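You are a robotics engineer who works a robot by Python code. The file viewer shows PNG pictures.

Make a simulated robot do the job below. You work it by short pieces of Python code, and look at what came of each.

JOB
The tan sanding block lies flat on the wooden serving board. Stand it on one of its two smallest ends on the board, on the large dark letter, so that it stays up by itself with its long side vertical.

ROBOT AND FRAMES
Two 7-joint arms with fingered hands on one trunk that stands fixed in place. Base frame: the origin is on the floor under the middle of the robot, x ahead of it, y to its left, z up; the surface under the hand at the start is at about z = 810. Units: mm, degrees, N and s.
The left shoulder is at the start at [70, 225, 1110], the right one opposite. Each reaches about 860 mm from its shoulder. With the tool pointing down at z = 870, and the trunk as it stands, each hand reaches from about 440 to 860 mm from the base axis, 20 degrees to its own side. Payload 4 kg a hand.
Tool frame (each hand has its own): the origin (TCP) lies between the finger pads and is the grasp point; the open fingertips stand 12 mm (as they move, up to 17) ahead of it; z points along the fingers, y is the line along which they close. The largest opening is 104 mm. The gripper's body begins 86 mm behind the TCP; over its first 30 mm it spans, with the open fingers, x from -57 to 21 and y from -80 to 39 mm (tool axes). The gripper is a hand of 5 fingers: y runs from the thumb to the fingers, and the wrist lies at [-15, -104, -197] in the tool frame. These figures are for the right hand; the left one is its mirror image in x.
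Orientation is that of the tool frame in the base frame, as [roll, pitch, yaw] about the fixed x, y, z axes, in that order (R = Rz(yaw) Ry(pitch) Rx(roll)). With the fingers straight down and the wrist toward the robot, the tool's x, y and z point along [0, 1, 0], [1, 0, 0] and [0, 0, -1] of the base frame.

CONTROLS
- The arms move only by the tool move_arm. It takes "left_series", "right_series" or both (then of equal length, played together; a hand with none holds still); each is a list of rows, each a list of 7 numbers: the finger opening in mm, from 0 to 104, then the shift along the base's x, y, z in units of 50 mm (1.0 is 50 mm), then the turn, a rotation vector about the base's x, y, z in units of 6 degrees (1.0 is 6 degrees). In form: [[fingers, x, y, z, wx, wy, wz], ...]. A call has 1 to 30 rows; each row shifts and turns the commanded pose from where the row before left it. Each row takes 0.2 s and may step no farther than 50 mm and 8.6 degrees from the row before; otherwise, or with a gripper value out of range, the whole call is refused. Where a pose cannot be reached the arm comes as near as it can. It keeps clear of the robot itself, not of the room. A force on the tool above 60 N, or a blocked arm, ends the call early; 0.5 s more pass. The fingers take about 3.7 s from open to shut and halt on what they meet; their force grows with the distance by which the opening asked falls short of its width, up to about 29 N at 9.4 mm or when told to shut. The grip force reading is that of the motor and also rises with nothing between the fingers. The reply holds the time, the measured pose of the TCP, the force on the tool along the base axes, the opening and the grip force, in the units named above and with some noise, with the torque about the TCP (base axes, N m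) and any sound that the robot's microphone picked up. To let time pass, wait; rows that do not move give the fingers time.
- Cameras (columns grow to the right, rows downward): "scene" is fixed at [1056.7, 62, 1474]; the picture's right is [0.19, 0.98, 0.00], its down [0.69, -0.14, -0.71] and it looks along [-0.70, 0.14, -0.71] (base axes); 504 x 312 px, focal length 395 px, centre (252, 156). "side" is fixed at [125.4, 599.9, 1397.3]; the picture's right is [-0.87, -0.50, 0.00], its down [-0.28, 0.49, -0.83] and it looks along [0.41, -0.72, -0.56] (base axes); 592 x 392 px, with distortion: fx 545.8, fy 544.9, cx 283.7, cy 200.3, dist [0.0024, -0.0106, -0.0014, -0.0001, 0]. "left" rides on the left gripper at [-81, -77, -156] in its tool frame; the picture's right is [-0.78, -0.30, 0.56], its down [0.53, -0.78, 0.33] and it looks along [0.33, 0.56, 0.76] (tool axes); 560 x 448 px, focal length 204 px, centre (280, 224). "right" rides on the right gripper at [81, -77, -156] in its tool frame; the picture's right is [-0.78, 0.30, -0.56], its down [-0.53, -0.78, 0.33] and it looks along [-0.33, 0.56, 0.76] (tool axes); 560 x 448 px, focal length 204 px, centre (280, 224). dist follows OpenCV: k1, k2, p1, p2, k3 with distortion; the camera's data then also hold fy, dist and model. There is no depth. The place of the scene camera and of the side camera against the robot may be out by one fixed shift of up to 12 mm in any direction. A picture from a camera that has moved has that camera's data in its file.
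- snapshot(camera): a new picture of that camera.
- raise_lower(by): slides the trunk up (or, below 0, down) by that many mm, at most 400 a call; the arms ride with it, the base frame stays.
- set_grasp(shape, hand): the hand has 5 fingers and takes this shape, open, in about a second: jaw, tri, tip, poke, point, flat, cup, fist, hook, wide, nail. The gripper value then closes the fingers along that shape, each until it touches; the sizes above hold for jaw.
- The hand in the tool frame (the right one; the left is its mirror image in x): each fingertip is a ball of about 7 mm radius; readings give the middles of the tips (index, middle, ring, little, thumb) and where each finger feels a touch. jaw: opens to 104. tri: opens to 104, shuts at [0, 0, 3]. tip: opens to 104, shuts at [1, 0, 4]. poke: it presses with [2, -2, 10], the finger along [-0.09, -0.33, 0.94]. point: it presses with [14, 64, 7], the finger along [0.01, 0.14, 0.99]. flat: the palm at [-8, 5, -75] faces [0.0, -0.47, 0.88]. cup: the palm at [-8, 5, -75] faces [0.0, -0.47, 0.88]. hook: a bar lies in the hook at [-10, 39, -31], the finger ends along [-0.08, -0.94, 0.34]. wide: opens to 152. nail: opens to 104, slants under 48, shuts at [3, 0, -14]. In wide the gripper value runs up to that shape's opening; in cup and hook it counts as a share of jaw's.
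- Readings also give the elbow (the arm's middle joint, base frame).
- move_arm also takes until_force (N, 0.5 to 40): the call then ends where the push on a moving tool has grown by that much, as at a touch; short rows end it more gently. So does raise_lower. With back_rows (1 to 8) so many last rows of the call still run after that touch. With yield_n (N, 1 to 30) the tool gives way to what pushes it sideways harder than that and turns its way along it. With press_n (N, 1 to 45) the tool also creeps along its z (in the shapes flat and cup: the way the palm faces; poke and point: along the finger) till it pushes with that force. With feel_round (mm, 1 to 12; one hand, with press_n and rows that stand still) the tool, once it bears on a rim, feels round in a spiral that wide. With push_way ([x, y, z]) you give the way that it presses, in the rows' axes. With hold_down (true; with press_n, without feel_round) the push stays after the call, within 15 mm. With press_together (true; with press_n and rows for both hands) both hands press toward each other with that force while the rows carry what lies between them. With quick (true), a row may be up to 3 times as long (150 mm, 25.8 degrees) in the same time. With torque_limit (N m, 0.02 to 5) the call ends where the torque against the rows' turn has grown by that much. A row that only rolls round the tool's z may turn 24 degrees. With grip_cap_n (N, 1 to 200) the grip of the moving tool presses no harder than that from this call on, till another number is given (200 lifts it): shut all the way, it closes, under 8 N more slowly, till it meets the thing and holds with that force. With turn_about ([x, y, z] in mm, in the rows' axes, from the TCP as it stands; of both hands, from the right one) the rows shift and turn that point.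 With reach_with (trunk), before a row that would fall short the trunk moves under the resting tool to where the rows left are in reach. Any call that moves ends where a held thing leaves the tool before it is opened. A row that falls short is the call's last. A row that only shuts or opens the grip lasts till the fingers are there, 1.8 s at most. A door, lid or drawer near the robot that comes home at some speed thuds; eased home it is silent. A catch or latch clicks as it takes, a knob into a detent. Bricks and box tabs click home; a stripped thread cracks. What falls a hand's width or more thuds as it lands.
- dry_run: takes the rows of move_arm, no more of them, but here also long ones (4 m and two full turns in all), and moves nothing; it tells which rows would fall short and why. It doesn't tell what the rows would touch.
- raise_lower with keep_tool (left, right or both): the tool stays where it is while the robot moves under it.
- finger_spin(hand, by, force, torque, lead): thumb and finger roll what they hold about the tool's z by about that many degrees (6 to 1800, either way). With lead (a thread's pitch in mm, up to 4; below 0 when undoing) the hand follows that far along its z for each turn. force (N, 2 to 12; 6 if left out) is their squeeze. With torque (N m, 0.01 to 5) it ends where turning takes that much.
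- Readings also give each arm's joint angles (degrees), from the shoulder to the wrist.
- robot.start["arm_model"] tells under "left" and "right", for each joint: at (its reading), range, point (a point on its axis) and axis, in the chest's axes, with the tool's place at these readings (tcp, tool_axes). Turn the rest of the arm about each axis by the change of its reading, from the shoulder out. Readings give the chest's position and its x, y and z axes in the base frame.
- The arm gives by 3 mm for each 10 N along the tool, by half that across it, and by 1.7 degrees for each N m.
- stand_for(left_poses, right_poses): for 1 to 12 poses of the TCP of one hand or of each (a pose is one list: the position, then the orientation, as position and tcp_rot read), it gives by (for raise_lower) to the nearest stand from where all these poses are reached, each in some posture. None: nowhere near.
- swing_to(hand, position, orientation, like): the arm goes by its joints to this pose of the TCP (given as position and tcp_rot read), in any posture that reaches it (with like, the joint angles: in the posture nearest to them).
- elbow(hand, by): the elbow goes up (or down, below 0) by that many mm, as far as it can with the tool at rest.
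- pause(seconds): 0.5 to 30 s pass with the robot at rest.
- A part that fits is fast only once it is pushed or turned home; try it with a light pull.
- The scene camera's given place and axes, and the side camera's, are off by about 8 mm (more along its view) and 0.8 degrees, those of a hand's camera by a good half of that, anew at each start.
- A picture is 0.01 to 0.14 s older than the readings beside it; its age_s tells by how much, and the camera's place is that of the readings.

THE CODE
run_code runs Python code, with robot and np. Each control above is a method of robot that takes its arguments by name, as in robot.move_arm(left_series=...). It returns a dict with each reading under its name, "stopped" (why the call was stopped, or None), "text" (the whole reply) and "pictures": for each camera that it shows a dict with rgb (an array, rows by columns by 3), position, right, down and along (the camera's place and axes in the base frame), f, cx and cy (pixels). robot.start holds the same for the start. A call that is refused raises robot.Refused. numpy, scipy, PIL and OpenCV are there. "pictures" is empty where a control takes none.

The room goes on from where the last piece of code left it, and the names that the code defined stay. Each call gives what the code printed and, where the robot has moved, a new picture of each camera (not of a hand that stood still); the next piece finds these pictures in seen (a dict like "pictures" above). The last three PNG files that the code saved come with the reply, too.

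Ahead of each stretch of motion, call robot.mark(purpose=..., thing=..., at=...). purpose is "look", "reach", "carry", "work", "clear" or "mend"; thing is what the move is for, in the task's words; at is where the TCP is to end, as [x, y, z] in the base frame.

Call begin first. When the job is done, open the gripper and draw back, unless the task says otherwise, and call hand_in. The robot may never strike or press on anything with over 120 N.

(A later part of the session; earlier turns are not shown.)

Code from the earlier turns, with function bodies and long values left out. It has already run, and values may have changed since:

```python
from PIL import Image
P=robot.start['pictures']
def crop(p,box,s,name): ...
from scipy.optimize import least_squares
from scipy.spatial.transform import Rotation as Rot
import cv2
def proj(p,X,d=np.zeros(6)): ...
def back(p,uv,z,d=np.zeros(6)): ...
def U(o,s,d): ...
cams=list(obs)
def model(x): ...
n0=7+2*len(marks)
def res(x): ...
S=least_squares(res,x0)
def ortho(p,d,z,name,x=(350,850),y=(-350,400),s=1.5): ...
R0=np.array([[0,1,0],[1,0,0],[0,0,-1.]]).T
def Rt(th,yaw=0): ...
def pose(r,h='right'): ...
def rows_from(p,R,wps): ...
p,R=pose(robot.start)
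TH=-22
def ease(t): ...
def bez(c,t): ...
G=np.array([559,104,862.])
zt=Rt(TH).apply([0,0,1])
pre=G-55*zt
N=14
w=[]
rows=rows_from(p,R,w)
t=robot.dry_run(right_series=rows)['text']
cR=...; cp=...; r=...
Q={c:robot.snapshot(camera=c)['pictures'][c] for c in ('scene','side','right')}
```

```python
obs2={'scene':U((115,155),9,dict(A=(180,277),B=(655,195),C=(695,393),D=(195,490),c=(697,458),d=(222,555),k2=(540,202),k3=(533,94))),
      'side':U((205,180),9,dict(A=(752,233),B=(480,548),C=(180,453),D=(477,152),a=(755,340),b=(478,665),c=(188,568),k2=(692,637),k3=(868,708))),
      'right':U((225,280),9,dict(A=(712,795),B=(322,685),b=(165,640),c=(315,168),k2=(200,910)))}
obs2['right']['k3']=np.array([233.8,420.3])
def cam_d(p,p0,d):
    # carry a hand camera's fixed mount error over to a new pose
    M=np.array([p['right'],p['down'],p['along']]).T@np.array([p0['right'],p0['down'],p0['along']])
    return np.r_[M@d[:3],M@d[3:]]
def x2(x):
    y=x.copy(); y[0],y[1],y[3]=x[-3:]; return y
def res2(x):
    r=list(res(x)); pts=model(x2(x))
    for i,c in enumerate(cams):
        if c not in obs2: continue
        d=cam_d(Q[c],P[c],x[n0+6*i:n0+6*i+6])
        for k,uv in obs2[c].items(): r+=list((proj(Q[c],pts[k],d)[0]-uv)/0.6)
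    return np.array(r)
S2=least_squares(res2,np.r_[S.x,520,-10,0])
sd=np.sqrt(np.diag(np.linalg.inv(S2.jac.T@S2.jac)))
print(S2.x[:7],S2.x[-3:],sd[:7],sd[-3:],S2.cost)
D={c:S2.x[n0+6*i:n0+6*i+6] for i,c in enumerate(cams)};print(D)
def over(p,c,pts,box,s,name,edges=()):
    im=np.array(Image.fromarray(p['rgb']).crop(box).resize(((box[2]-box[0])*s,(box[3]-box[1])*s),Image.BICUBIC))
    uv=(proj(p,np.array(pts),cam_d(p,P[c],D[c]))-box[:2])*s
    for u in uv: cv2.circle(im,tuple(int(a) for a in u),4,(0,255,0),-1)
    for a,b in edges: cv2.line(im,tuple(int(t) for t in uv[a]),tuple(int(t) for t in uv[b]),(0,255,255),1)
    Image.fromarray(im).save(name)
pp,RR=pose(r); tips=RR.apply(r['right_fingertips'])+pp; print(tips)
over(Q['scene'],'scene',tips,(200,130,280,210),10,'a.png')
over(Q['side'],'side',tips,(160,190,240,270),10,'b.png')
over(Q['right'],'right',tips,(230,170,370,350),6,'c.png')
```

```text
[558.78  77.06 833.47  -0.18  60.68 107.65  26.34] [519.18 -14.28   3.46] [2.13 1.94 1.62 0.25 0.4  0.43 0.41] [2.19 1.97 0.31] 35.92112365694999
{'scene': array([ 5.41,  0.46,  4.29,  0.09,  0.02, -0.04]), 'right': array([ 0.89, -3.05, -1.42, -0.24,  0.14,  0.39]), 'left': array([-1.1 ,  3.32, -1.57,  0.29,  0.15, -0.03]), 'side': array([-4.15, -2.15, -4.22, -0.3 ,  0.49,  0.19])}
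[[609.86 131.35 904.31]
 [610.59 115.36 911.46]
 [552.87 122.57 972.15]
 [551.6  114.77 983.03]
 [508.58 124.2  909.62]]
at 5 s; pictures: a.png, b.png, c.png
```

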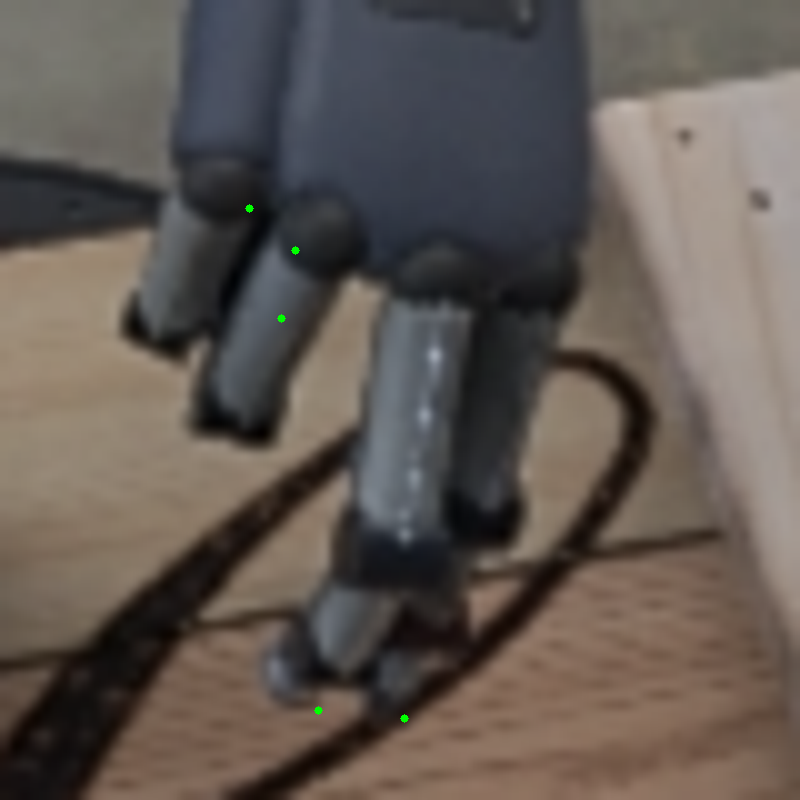

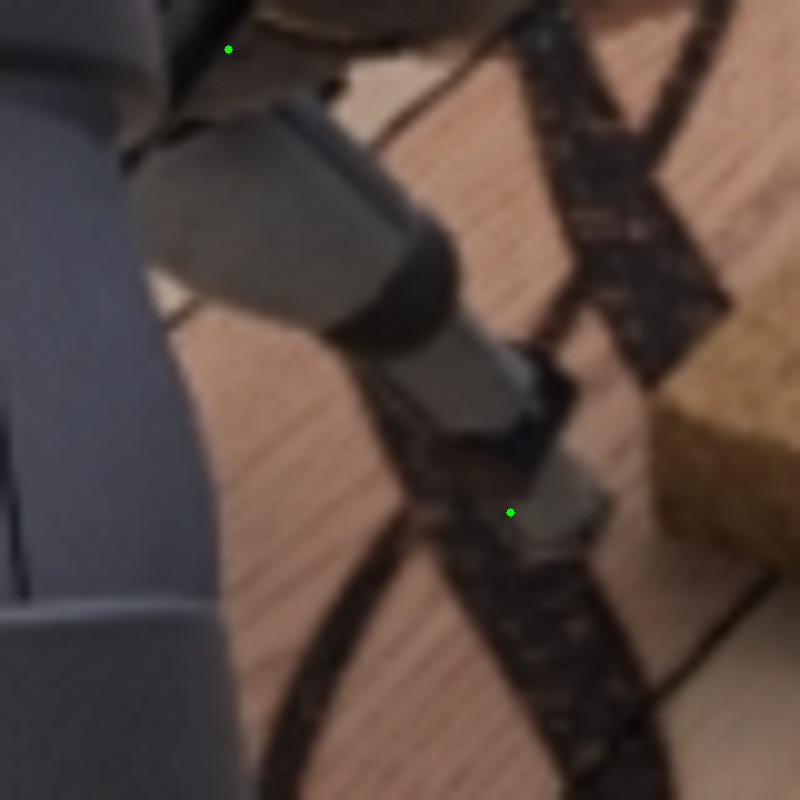

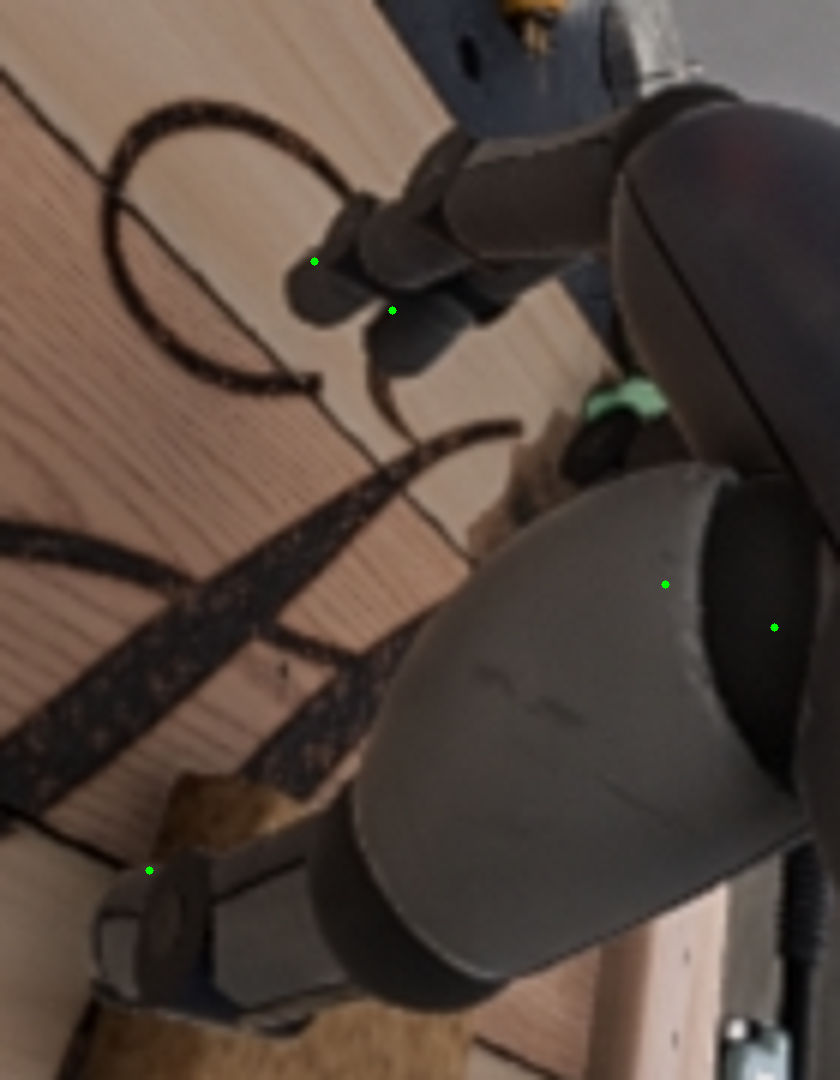

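```python
z0=S2.x[2]
views={'scene':(Q['scene'],'scene'),'side':(Q['side'],'side'),'right2':(Q['right'],'right'),'right':(P['right'],'right'),'left':(robot.snapshot(camera='left')['pictures']['left'],'left')}
for n,f in (('right2','a.png'),('side','b.png'),('left','c.png')):
    p_,c=views[n]; ortho(p_,cam_d(p_,P[c],D[c]),z0,f,x=(380,800),y=(-220,260),s=2)
```

```text
at 5 s; pictures: a.png, b.png, c.png
```

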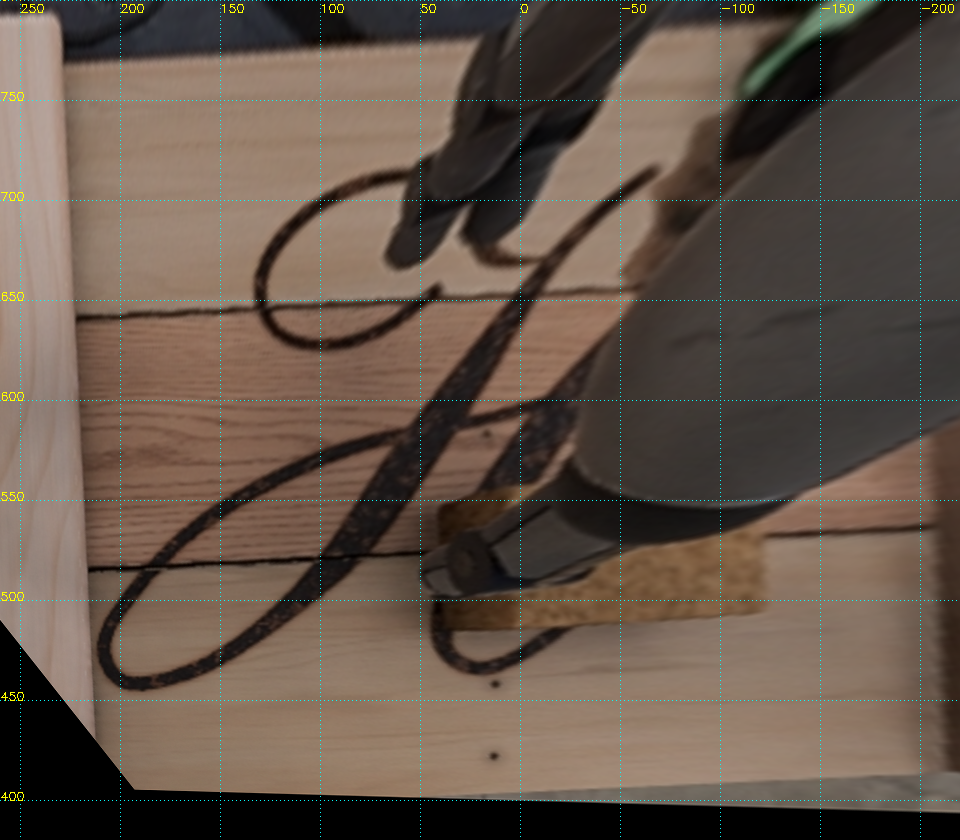

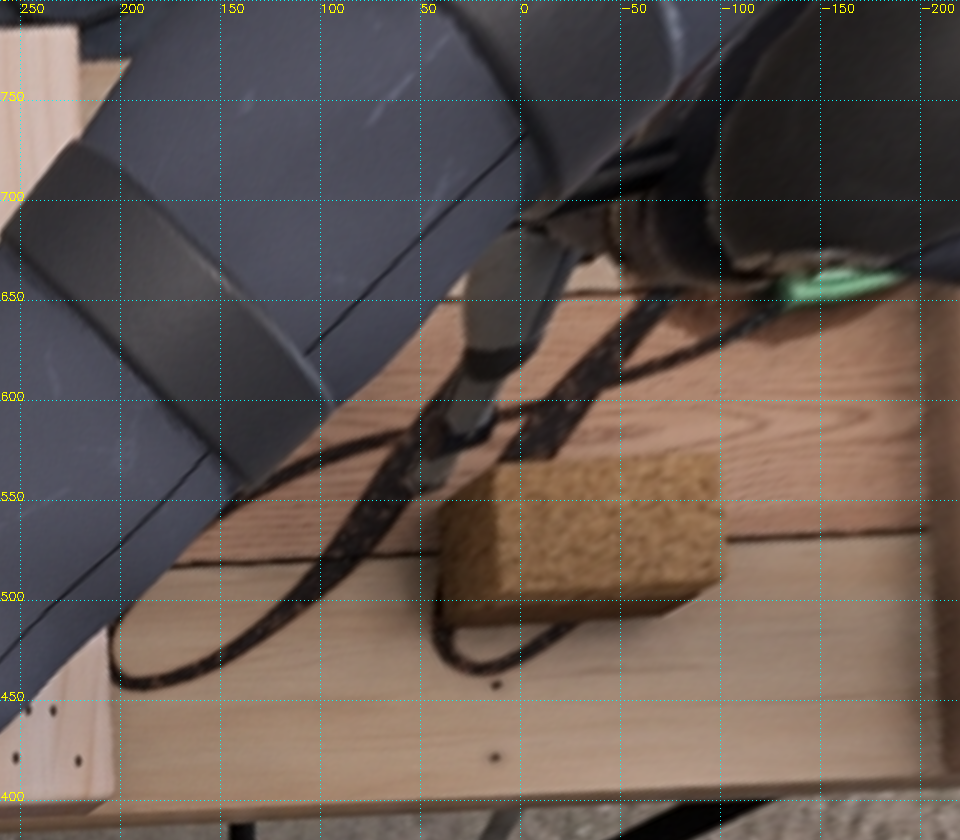

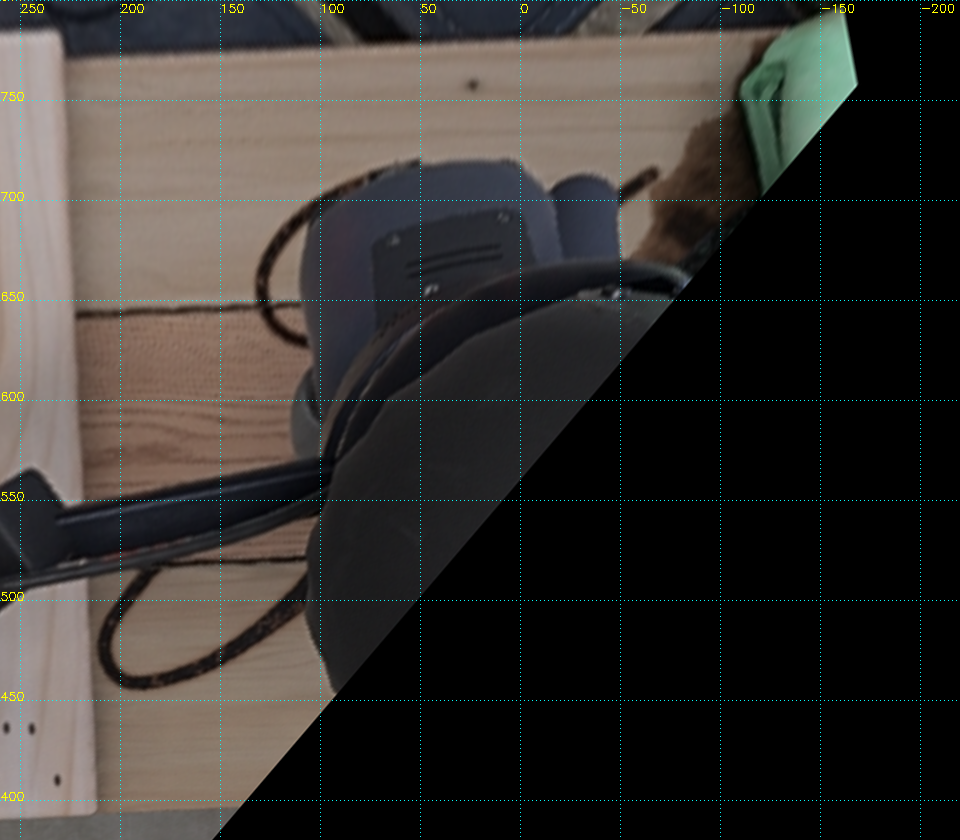

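```python
tobs=[('right',0,np.array((322,292))/6+(230,170),1.2),('right',1,np.array((402,343))/6+(230,170),1.2),('right',4,np.array((145,920))/6+(230,170),3),
      ('scene',1,np.array((294,675))/10+(200,130),1),('scene',0,np.array((393,690))/10+(200,130),1),('side',4,np.array((550,518))/10+(160,190),1.5)]
def res3(x):
    r_=list(res2(x))
    for c,k,uv,s in tobs:
        i=cams.index(c); r_+=list((proj(Q[c],tips[k],cam_d(Q[c],P[c],x[n0+6*i:n0+6*i+6]))[0]-uv)/s)
    return np.array(r_)
S3=least_squares(res3,S2.x)
sd=np.sqrt(np.diag(np.linalg.inv(S3.jac.T@S3.jac)))
print(S3.x[:7],S3.x[-3:],sd[:7],sd[-3:],S3.cost,S3.fun[-12:])
D={c:S3.x[n0+6*i:n0+6*i+6] for i,c in enumerate(cams)};print(D)
z0=S3.x[2]
ortho(Q['scene'],D['scene'],z0,'a.png',x=(380,800),y=(-220,260),s=2)
```

```text
[564.02  79.29 832.08  -0.1   60.76 107.7   26.35] [524.52 -12.13   3.54] [0.95 0.91 0.86 0.25 0.39 0.42 0.41] [1.01 1.   0.31] 41.843504278960445 [-0.32 -0.34 -0.52 -0.61  0.51 -0.08  0.75  1.   -0.54  0.34 -0.14 -0.59]
{'scene': array([10.77,  2.49,  3.36,  0.13, -0.  , -0.03]), 'right': array([ 5.68, -0.4 , -2.6 , -0.32,  0.07,  0.44]), 'left': array([ 1.96,  4.73, -2.03,  0.43, -0.04,  0.12]), 'side': array([-1.5 , -1.17, -4.42, -0.2 ,  0.42,  0.34])}
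at 5 s; pictures: a.png
```

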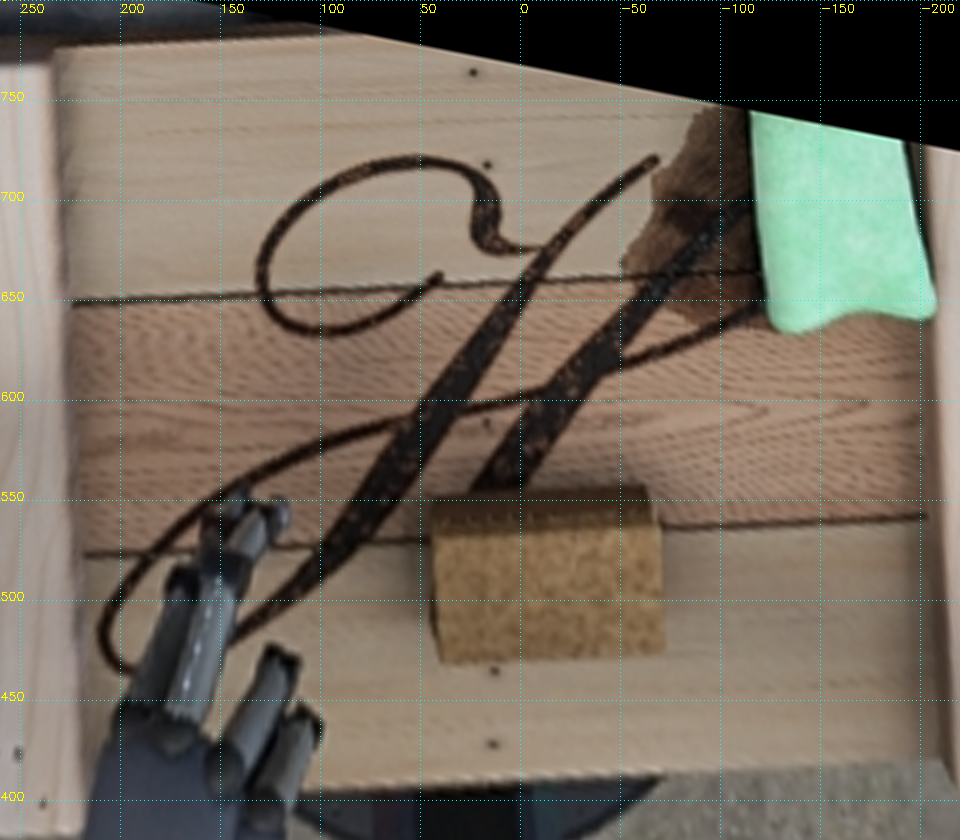

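```python
YAW=3.5
bc=np.array([524.3,-12.1,z0+13.2]); ax=Rot.from_euler('z',YAW,degrees=True).apply([0,1,0])
RG=Rt(TH,YAW); zt=RG.apply([0,0,1])
G=bc+24*ax+[0,0,1.5]-5*zt; print(G)
pre2=G-32*zt
N=8;w=[]
for i in range(1,N+1):
    s=ease(i/N)
    w.append((86,bez([cp,pre2-35*zt,pre2],s),Rt(TH,-0.35+(YAW+0.35)*s)))
rows=rows_from(cp,cR,w)
full=w+[(86,G,RG),(50,G+[10,0,45],Rt(TH+15,YAW)),(50,(560,0,925),Rt(TH+55,YAW)),(50,(590,-5,925),Rt(TH+90,YAW)),(50,(590,-5,908),Rt(TH+90,YAW)),(90,(590,-100,960),Rt(TH+90,YAW))]
t=robot.dry_run(right_series=rows_from(cp,cR,full))['text']; print(t)
if t.startswith('every row'):
    robot.mark(purpose='reach',thing='tan sanding block',at=G.tolist())
    r=robot.move_arm(right_series=rows); print('\n'.join(l for l in r['text'].split('\n') if not l.startswith('left')))
    cp,cR=w[-1][1],w[-1][2]
```

```text
[522.72  13.72 851.42]
every row is in reach
right fingertips at the last pose, as now bent (base frame): [[639.0, -90.0, 966.0], [640.0, -96.0, 949.0], [586.0, -160.0, 957.0], [585.0, -171.0, 949.0], [538.0, -100.0, 958.0]]
clock: 6.4
right_position: [522.2, 25.1, 881.1]
right_tcp_rot: [179.9, 21.7, 93.1]
right_ft_force: [0.2, 0.3, 0.1]
right_wrist_torque: [0.01, -0.02, -0.02]
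right_opening: 85.9
right_gripper_force: 0.0
right_shape: tri
right_fingertips: [[9.0, 50.1, 4.7], [-8.5, 51.0, 4.0], [-24.9, -6.9, -54.7], [-36.2, -8.1, -61.9], [-0.6, -51.1, 3.0]]
right_joint angles: [91.5, 3.8, -98.9, 95.3, -127.6, 99.1, -99.3]
right_elbow: [401.9, -228.6, 1117.3]
right joints allow a turn about the tool's z of: [60.0, -60.0]
trunk travel left (down, up): [-605.0, 335.0]
chest position: [0.2, 0.6, 1110.1]
chest axes: [[1.0, 0.0, -0.0002], [0.0, 1.0, -0.0001], [0.0002, 0.0001, 1.0]]
at 6 s; pictures: scene, right, side
```

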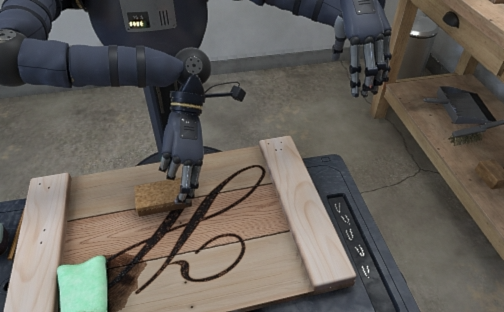

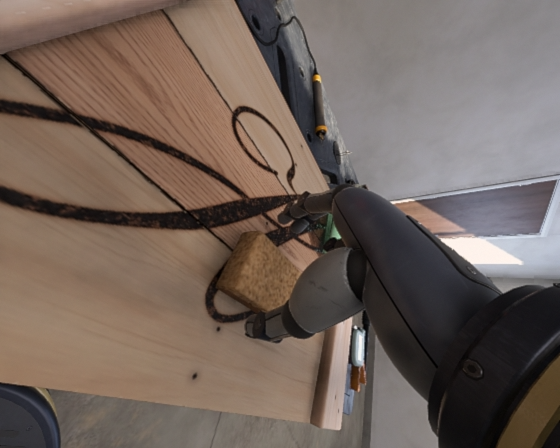

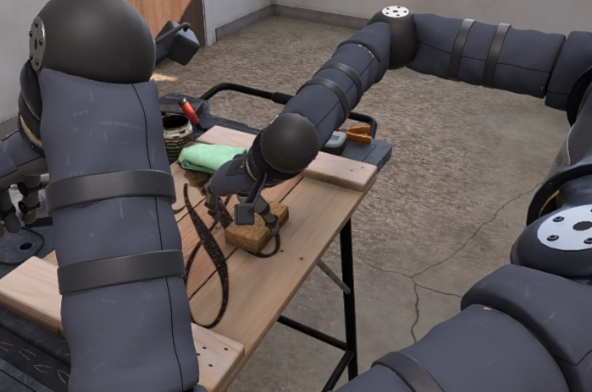

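```python
W,L,H=S3.x[4:7]
E=[(0,1),(1,2),(2,3),(3,0),(4,5),(5,6),(6,7),(7,4),(0,4),(1,5),(2,6),(3,7)]
def box(c,Rb): return Rb.apply([[a*W/2,b*L/2,h*H/2] for h in(1,-1) for a,b in((-1,-1),(-1,1),(1,1),(1,-1))])+c
Rb=Rot.from_euler('z',YAW,degrees=True)
pp,RR=pose(r); tips_=RR.apply(r['right_fingertips'])+pp
pts=np.r_[box(bc,Rb),tips_[[0,1,4]]]
over(seen['right'],'right',pts,(190,170,350,350),6,'a.png',E)
over(seen['scene'],'scene',pts,(115,155,225,235),8,'b.png',E)
over(seen['side'],'side',pts,(195,170,315,280),8,'c.png',E)
```

```text
at 6 s; pictures: a.png, b.png, c.png
```

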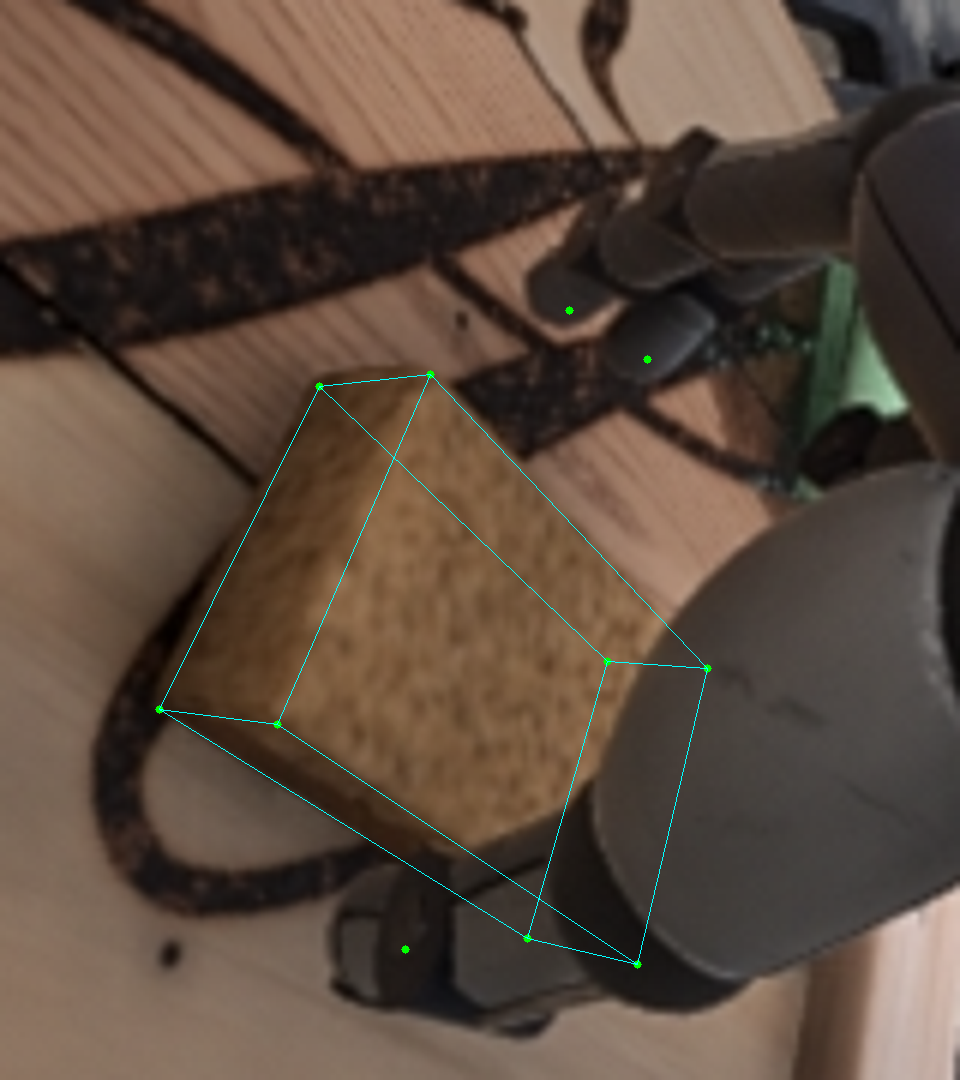

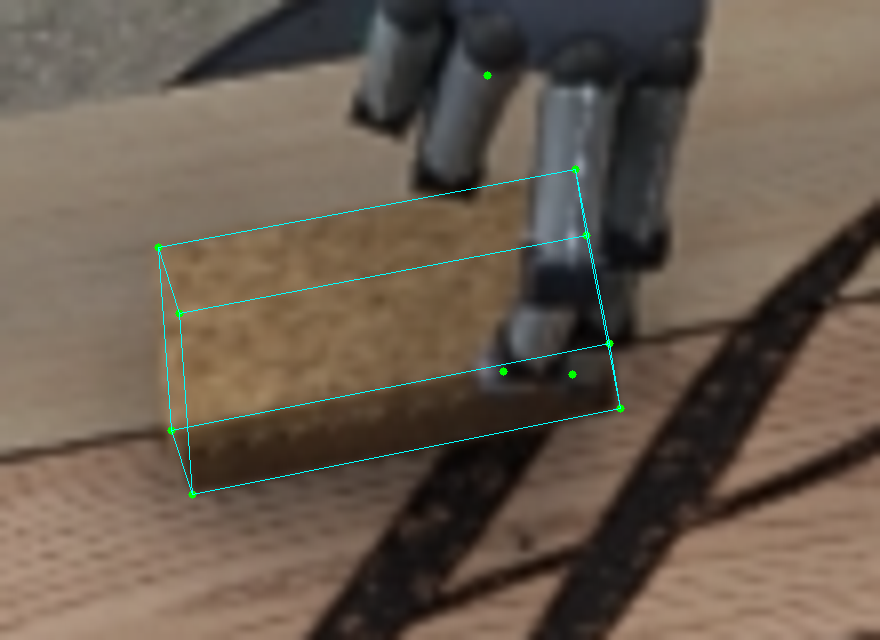

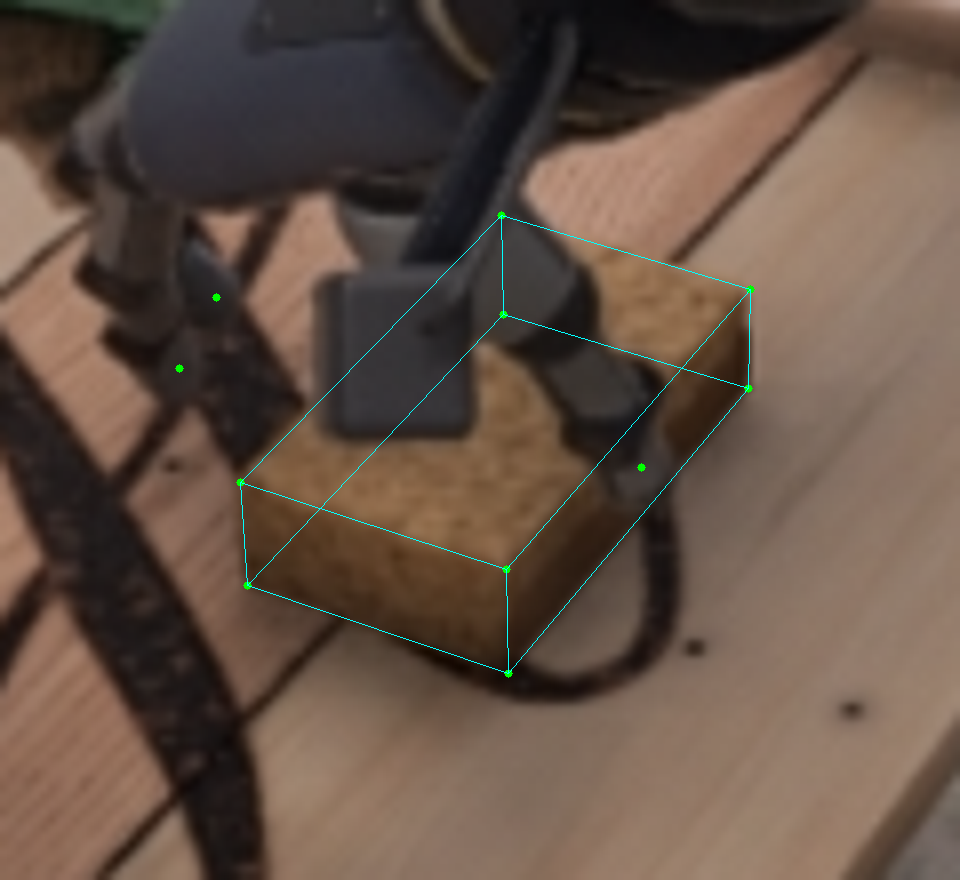

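```python
def show(r): print('\n'.join(l for l in r['text'].split('\n') if not l.startswith(('left','chest','trunk'))))
G=G+[0.7,0.3,0]
w=[(g,cp+(G-cp)*s,RG) for g,s in((82,.3),(78,.62),(78,.87),(78,1))]
r=robot.move_arm(right_series=rows_from(cp,cR,w),until_force=6)
print(r['stopped'],r['right_position'],r['right_ft_force'])
if not r['stopped']:
    cp,cR=G,RG
    r=robot.move_arm(right_series=[[48,0,0,0,0,0,0]]*2,grip_cap_n=20)
show(r)
```

```text
None [522.7, 14.8, 851.6] [0.9, 0.6, 0.0]
clock: 9.5
right_position: [522.6, 15.0, 851.5]
right_tcp_rot: [-180.0, 21.8, 93.1]
right_ft_force: [-0.9, -1.2, -0.2]
right_mean force: [-0.07, -0.11, 0.1]
right_wrist_torque: [0.02, -0.04, 0.03]
right_opening: 53.3
right_gripper_force: 19.3
right_shape: tri
right_fingertips: [[9.0, 34.2, 3.8], [-9.1, 34.4, 4.3], [-24.6, -7.9, -61.9], [-35.6, -6.8, -67.7], [0.3, -36.7, 3.3]]
right_touch: [[9.4, 30.3, 4.4], [-9.1, 30.0, 3.6], -, -, [-0.1, -32.1, 3.1]]
right_joint angles: [88.1, 5.4, -100.8, 95.9, -131.2, 97.5, -98.4]
right_elbow: [399.6, -234.7, 1099.1]
right joints allow a turn about the tool's z of: [70.0, -60.0]
at 10 s; pictures: scene, right, side
```

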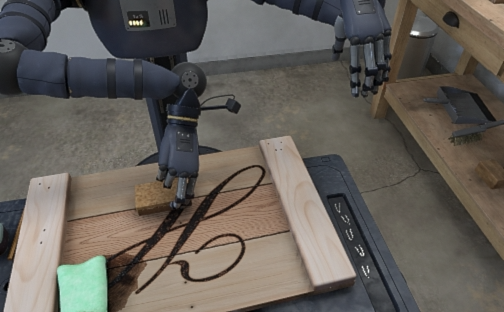

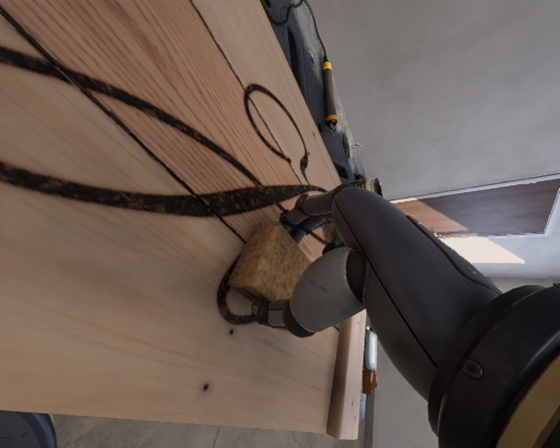

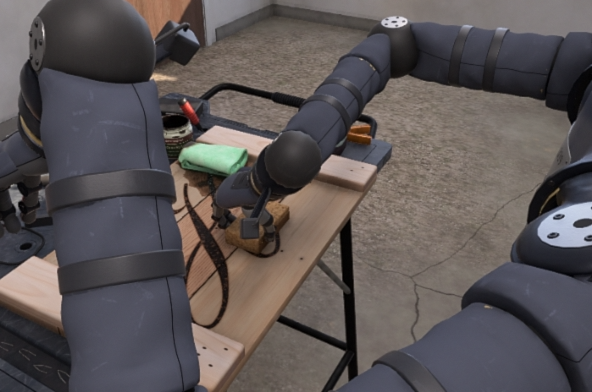

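```python
Sg=dict(seen); rg=r
pp,RR=pose(r); tips_=RR.apply(r['right_fingertips'])+pp
bc2=bc+[-1,0,0]
pts=np.r_[box(bc2,Rb),tips_[[0,1,4]]]
over(seen['right'],'right',pts,(190,170,350,350),6,'a.png',E)
over(seen['scene'],'scene',pts,(115,155,225,235),8,'b.png',E)
over(seen['side'],'side',pts,(195,170,315,280),8,'c.png',E)
bt=RR.inv().apply(bc2-pp); Rbt=RR.inv()*Rb
RF=Rt(TH+90,YAW)
T=np.array([590,2,z0+L/2]); F=T-RF.apply(bt); print(bt,F)
hov=F+[0,0,14]
N=18;w=[]
for i in range(1,N+1):
    t=i/N; s=ease(t); a=ease(max(0,(i-1)/(N-1)))
    q=bez([cp,cp+[0,0,55],hov+[0,0,22],hov],s); Rq=Rt(TH+90*a,YAW)
    w.append((48,q,Rq)); print(i,q,round(90*a,1),round(box(q+Rq.apply(bt),Rq*Rbt)[:,2].min()-z0,1))
rows=rows_from(cp,cR,w)
print(max(np.linalg.norm(a[4:])*6 for a in rows))
print(robot.dry_run(right_series=rows+[[48,0,0,-.4,0,0,0]])['text'])
```

```text
[-22.85  -0.77  15.84] [591.14  -4.07 913.05]
1 [523.44  14.02 852.88] 0 1.3
2 [523.65  13.96 857.03] 0.9 4.6
3 [524.48  13.74 863.41] 3.4 7.4
4 [526.38  13.23 871.54] 7.4 10.0
5 [529.74  12.34 880.87] 12.6 12.4
6 [534.72  11.01 890.79] 18.8 14.5
7 [541.23   9.27 900.69] 25.7 16.1
8 [548.93   7.21 909.98] 33.2 17.4
9 [557.28   4.98 918.11] 41.0 18.3
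10 [565.63   2.75 924.64] 49.0 18.7
11 [573.33   0.69 929.31] 56.8 18.8
12 [579.84  -1.05 932.04] 64.3 18.5
13 [584.82  -2.38 932.95] 71.2 17.8
14 [588.18  -3.28 932.39] 77.4 16.9
15 [590.08  -3.78 930.89] 82.6 15.8
16 [590.91  -4.   929.09] 86.6 14.8
17 [591.12  -4.06 927.62] 89.1 14.0
18 [591.14  -4.07 927.05] 90.0 13.7
7.932017097496445
every row is in reach
right fingertips at the last pose, as now bent (base frame): [[624.0, 5.0, 913.0], [624.0, -1.0, 896.0], [588.0, -71.0, 906.0], [588.0, -80.0, 898.0], [553.0, -3.0, 905.0]]
at 10 s; pictures: scene, side, a.png, b.png, c.png
```

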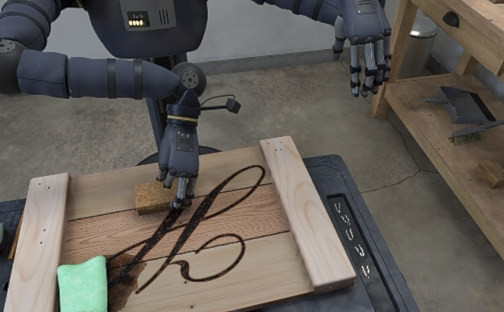

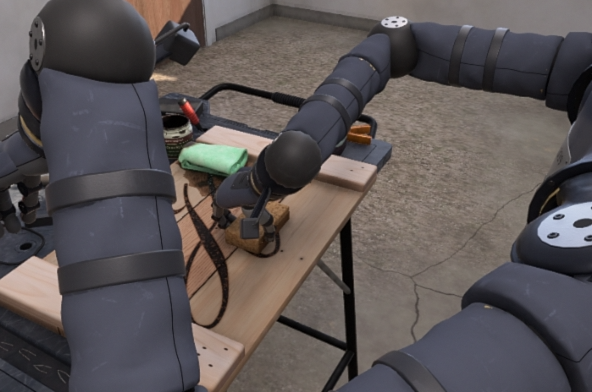

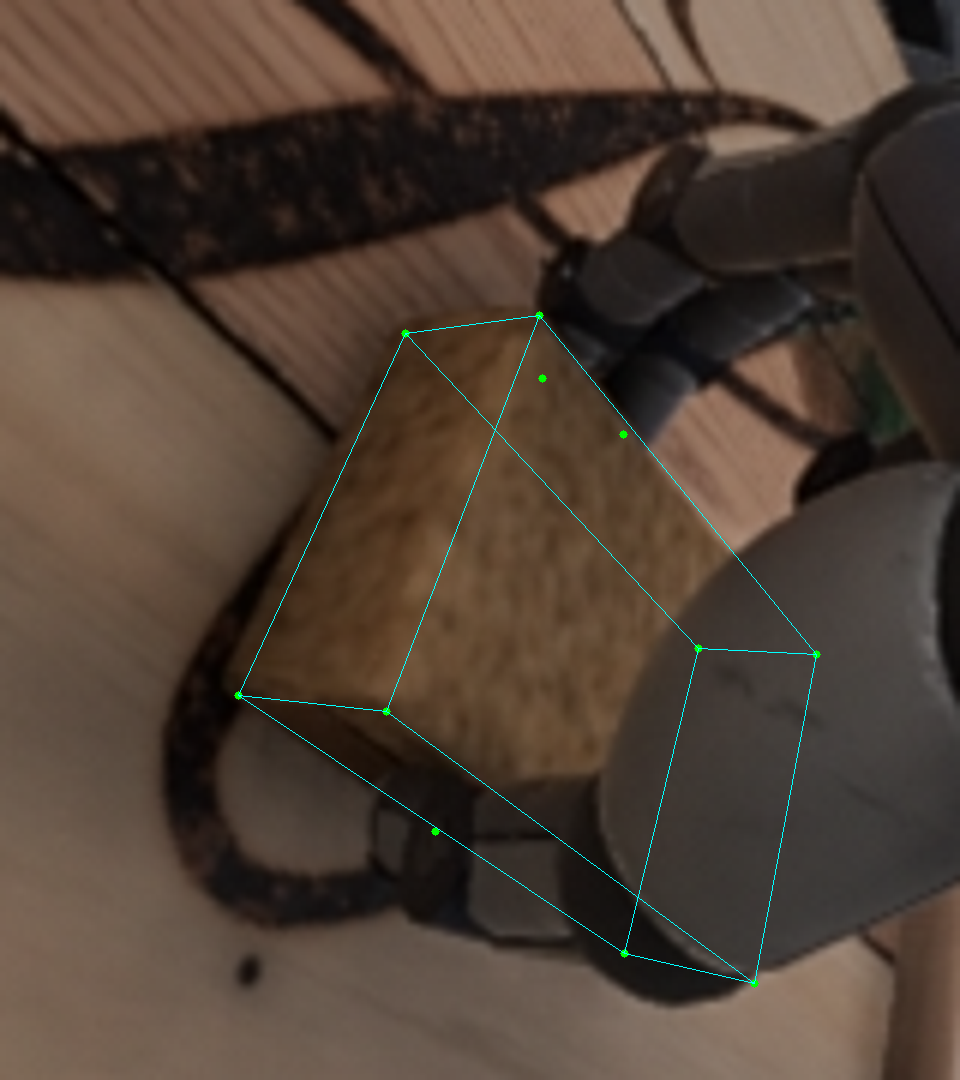

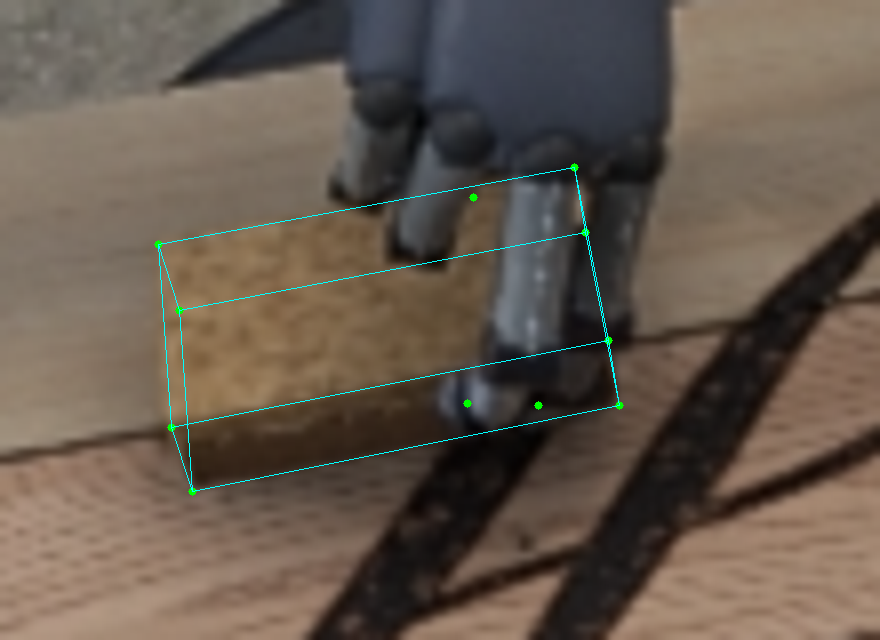

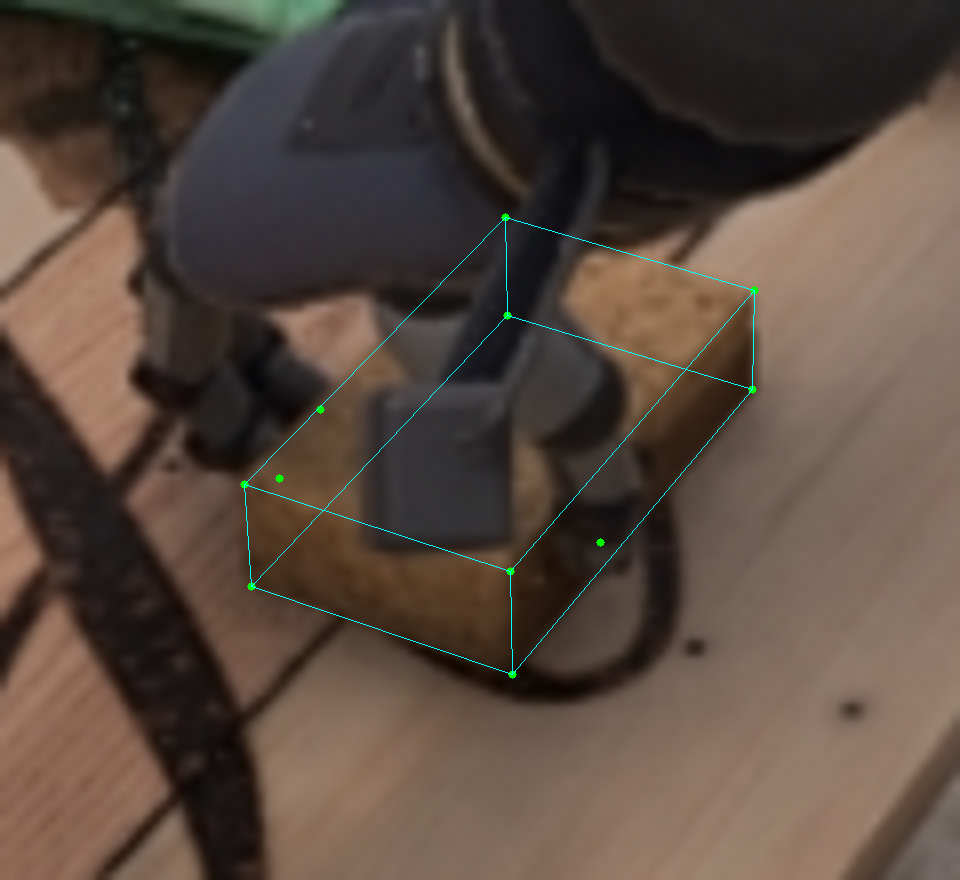

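```python
bt=RR.inv().apply(bc+[0.5,0,0]-pp)
T=np.array([587,1,z0+L/2]); F=T-RF.apply(bt); hov=F+[0,0,14]
w=[]
for i in range(1,N+1):
    t=i/N; s=ease(t); a=ease(max(0,(i-1)/(N-1)))
    w.append((48,bez([cp,cp+[0,0,72],hov+[0,0,28],hov],s),Rt(TH+90*a,YAW)))
robot.mark(purpose='carry',thing='tan sanding block, on end onto the large dark letter',at=F.tolist())
r=robot.move_arm(right_series=rows_from(cp,cR,w)); show(r)
cp,cR=hov,RF
```

```text
clock: 13.6
right_position: [586.8, -4.4, 925.3]
right_tcp_rot: [-179.5, -68.1, 92.8]
right_ft_force: [-0.9, -0.4, -0.3]
right_wrist_torque: [0.02, -0.03, 0.03]
right_opening: 53.7
right_gripper_force: 17.2
right_shape: tri
right_fingertips: [[7.6, 34.5, 3.9], [-9.1, 34.4, 4.3], [-25.6, -3.3, -64.6], [-37.3, -6.5, -70.3], [0.3, -36.7, 3.3]]
right_touch: [[8.6, 29.1, 4.3], [-9.1, 29.1, 3.9], -, -, [-0.7, -33.1, 2.6]]
right_joint angles: [60.8, 43.4, -73.1, 100.2, -109.4, 17.2, -105.4]
right_elbow: [294.3, -437.2, 992.8]
right joints allow a turn about the tool's z of: [170.0, 0.0]
at 14 s; pictures: scene, right, side
```

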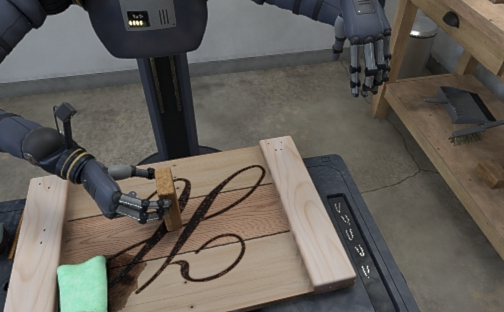

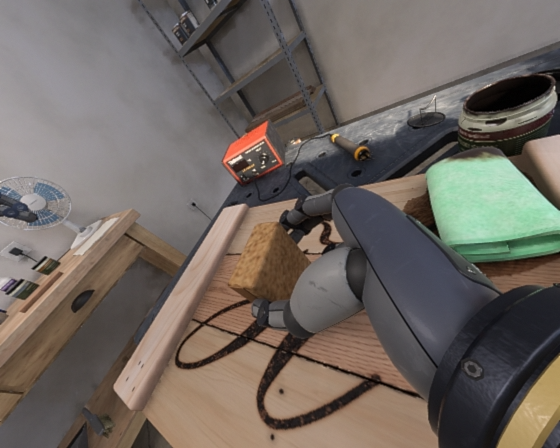

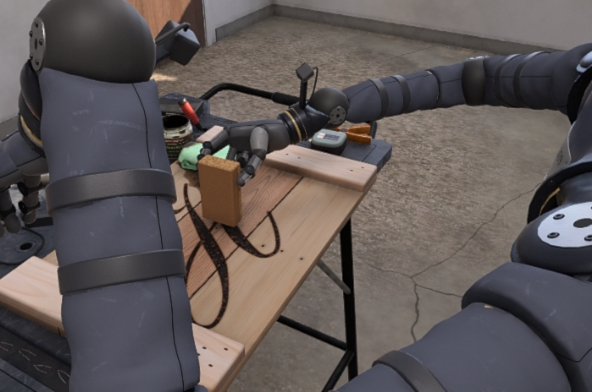

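```python
pp,RR=pose(r)
Rup=Rot.from_euler('z',3.3,degrees=True)*Rot.from_euler('x',90,degrees=True)
print((RR*Rbt).apply([0,1,0]))
pts=box(pp+RR.apply(bt),Rup)
over(seen['right'],'right',pts,(190,170,350,350),6,'a.png',E)
over(seen['scene'],'scene',pts,(125,155,205,240),10,'b.png',E)
over(seen['side'],'side',pts,(175,140,275,245),9,'c.png',E)
```

```text
[-0.  0.  1.]
at 14 s; pictures: a.png, b.png, c.png
```

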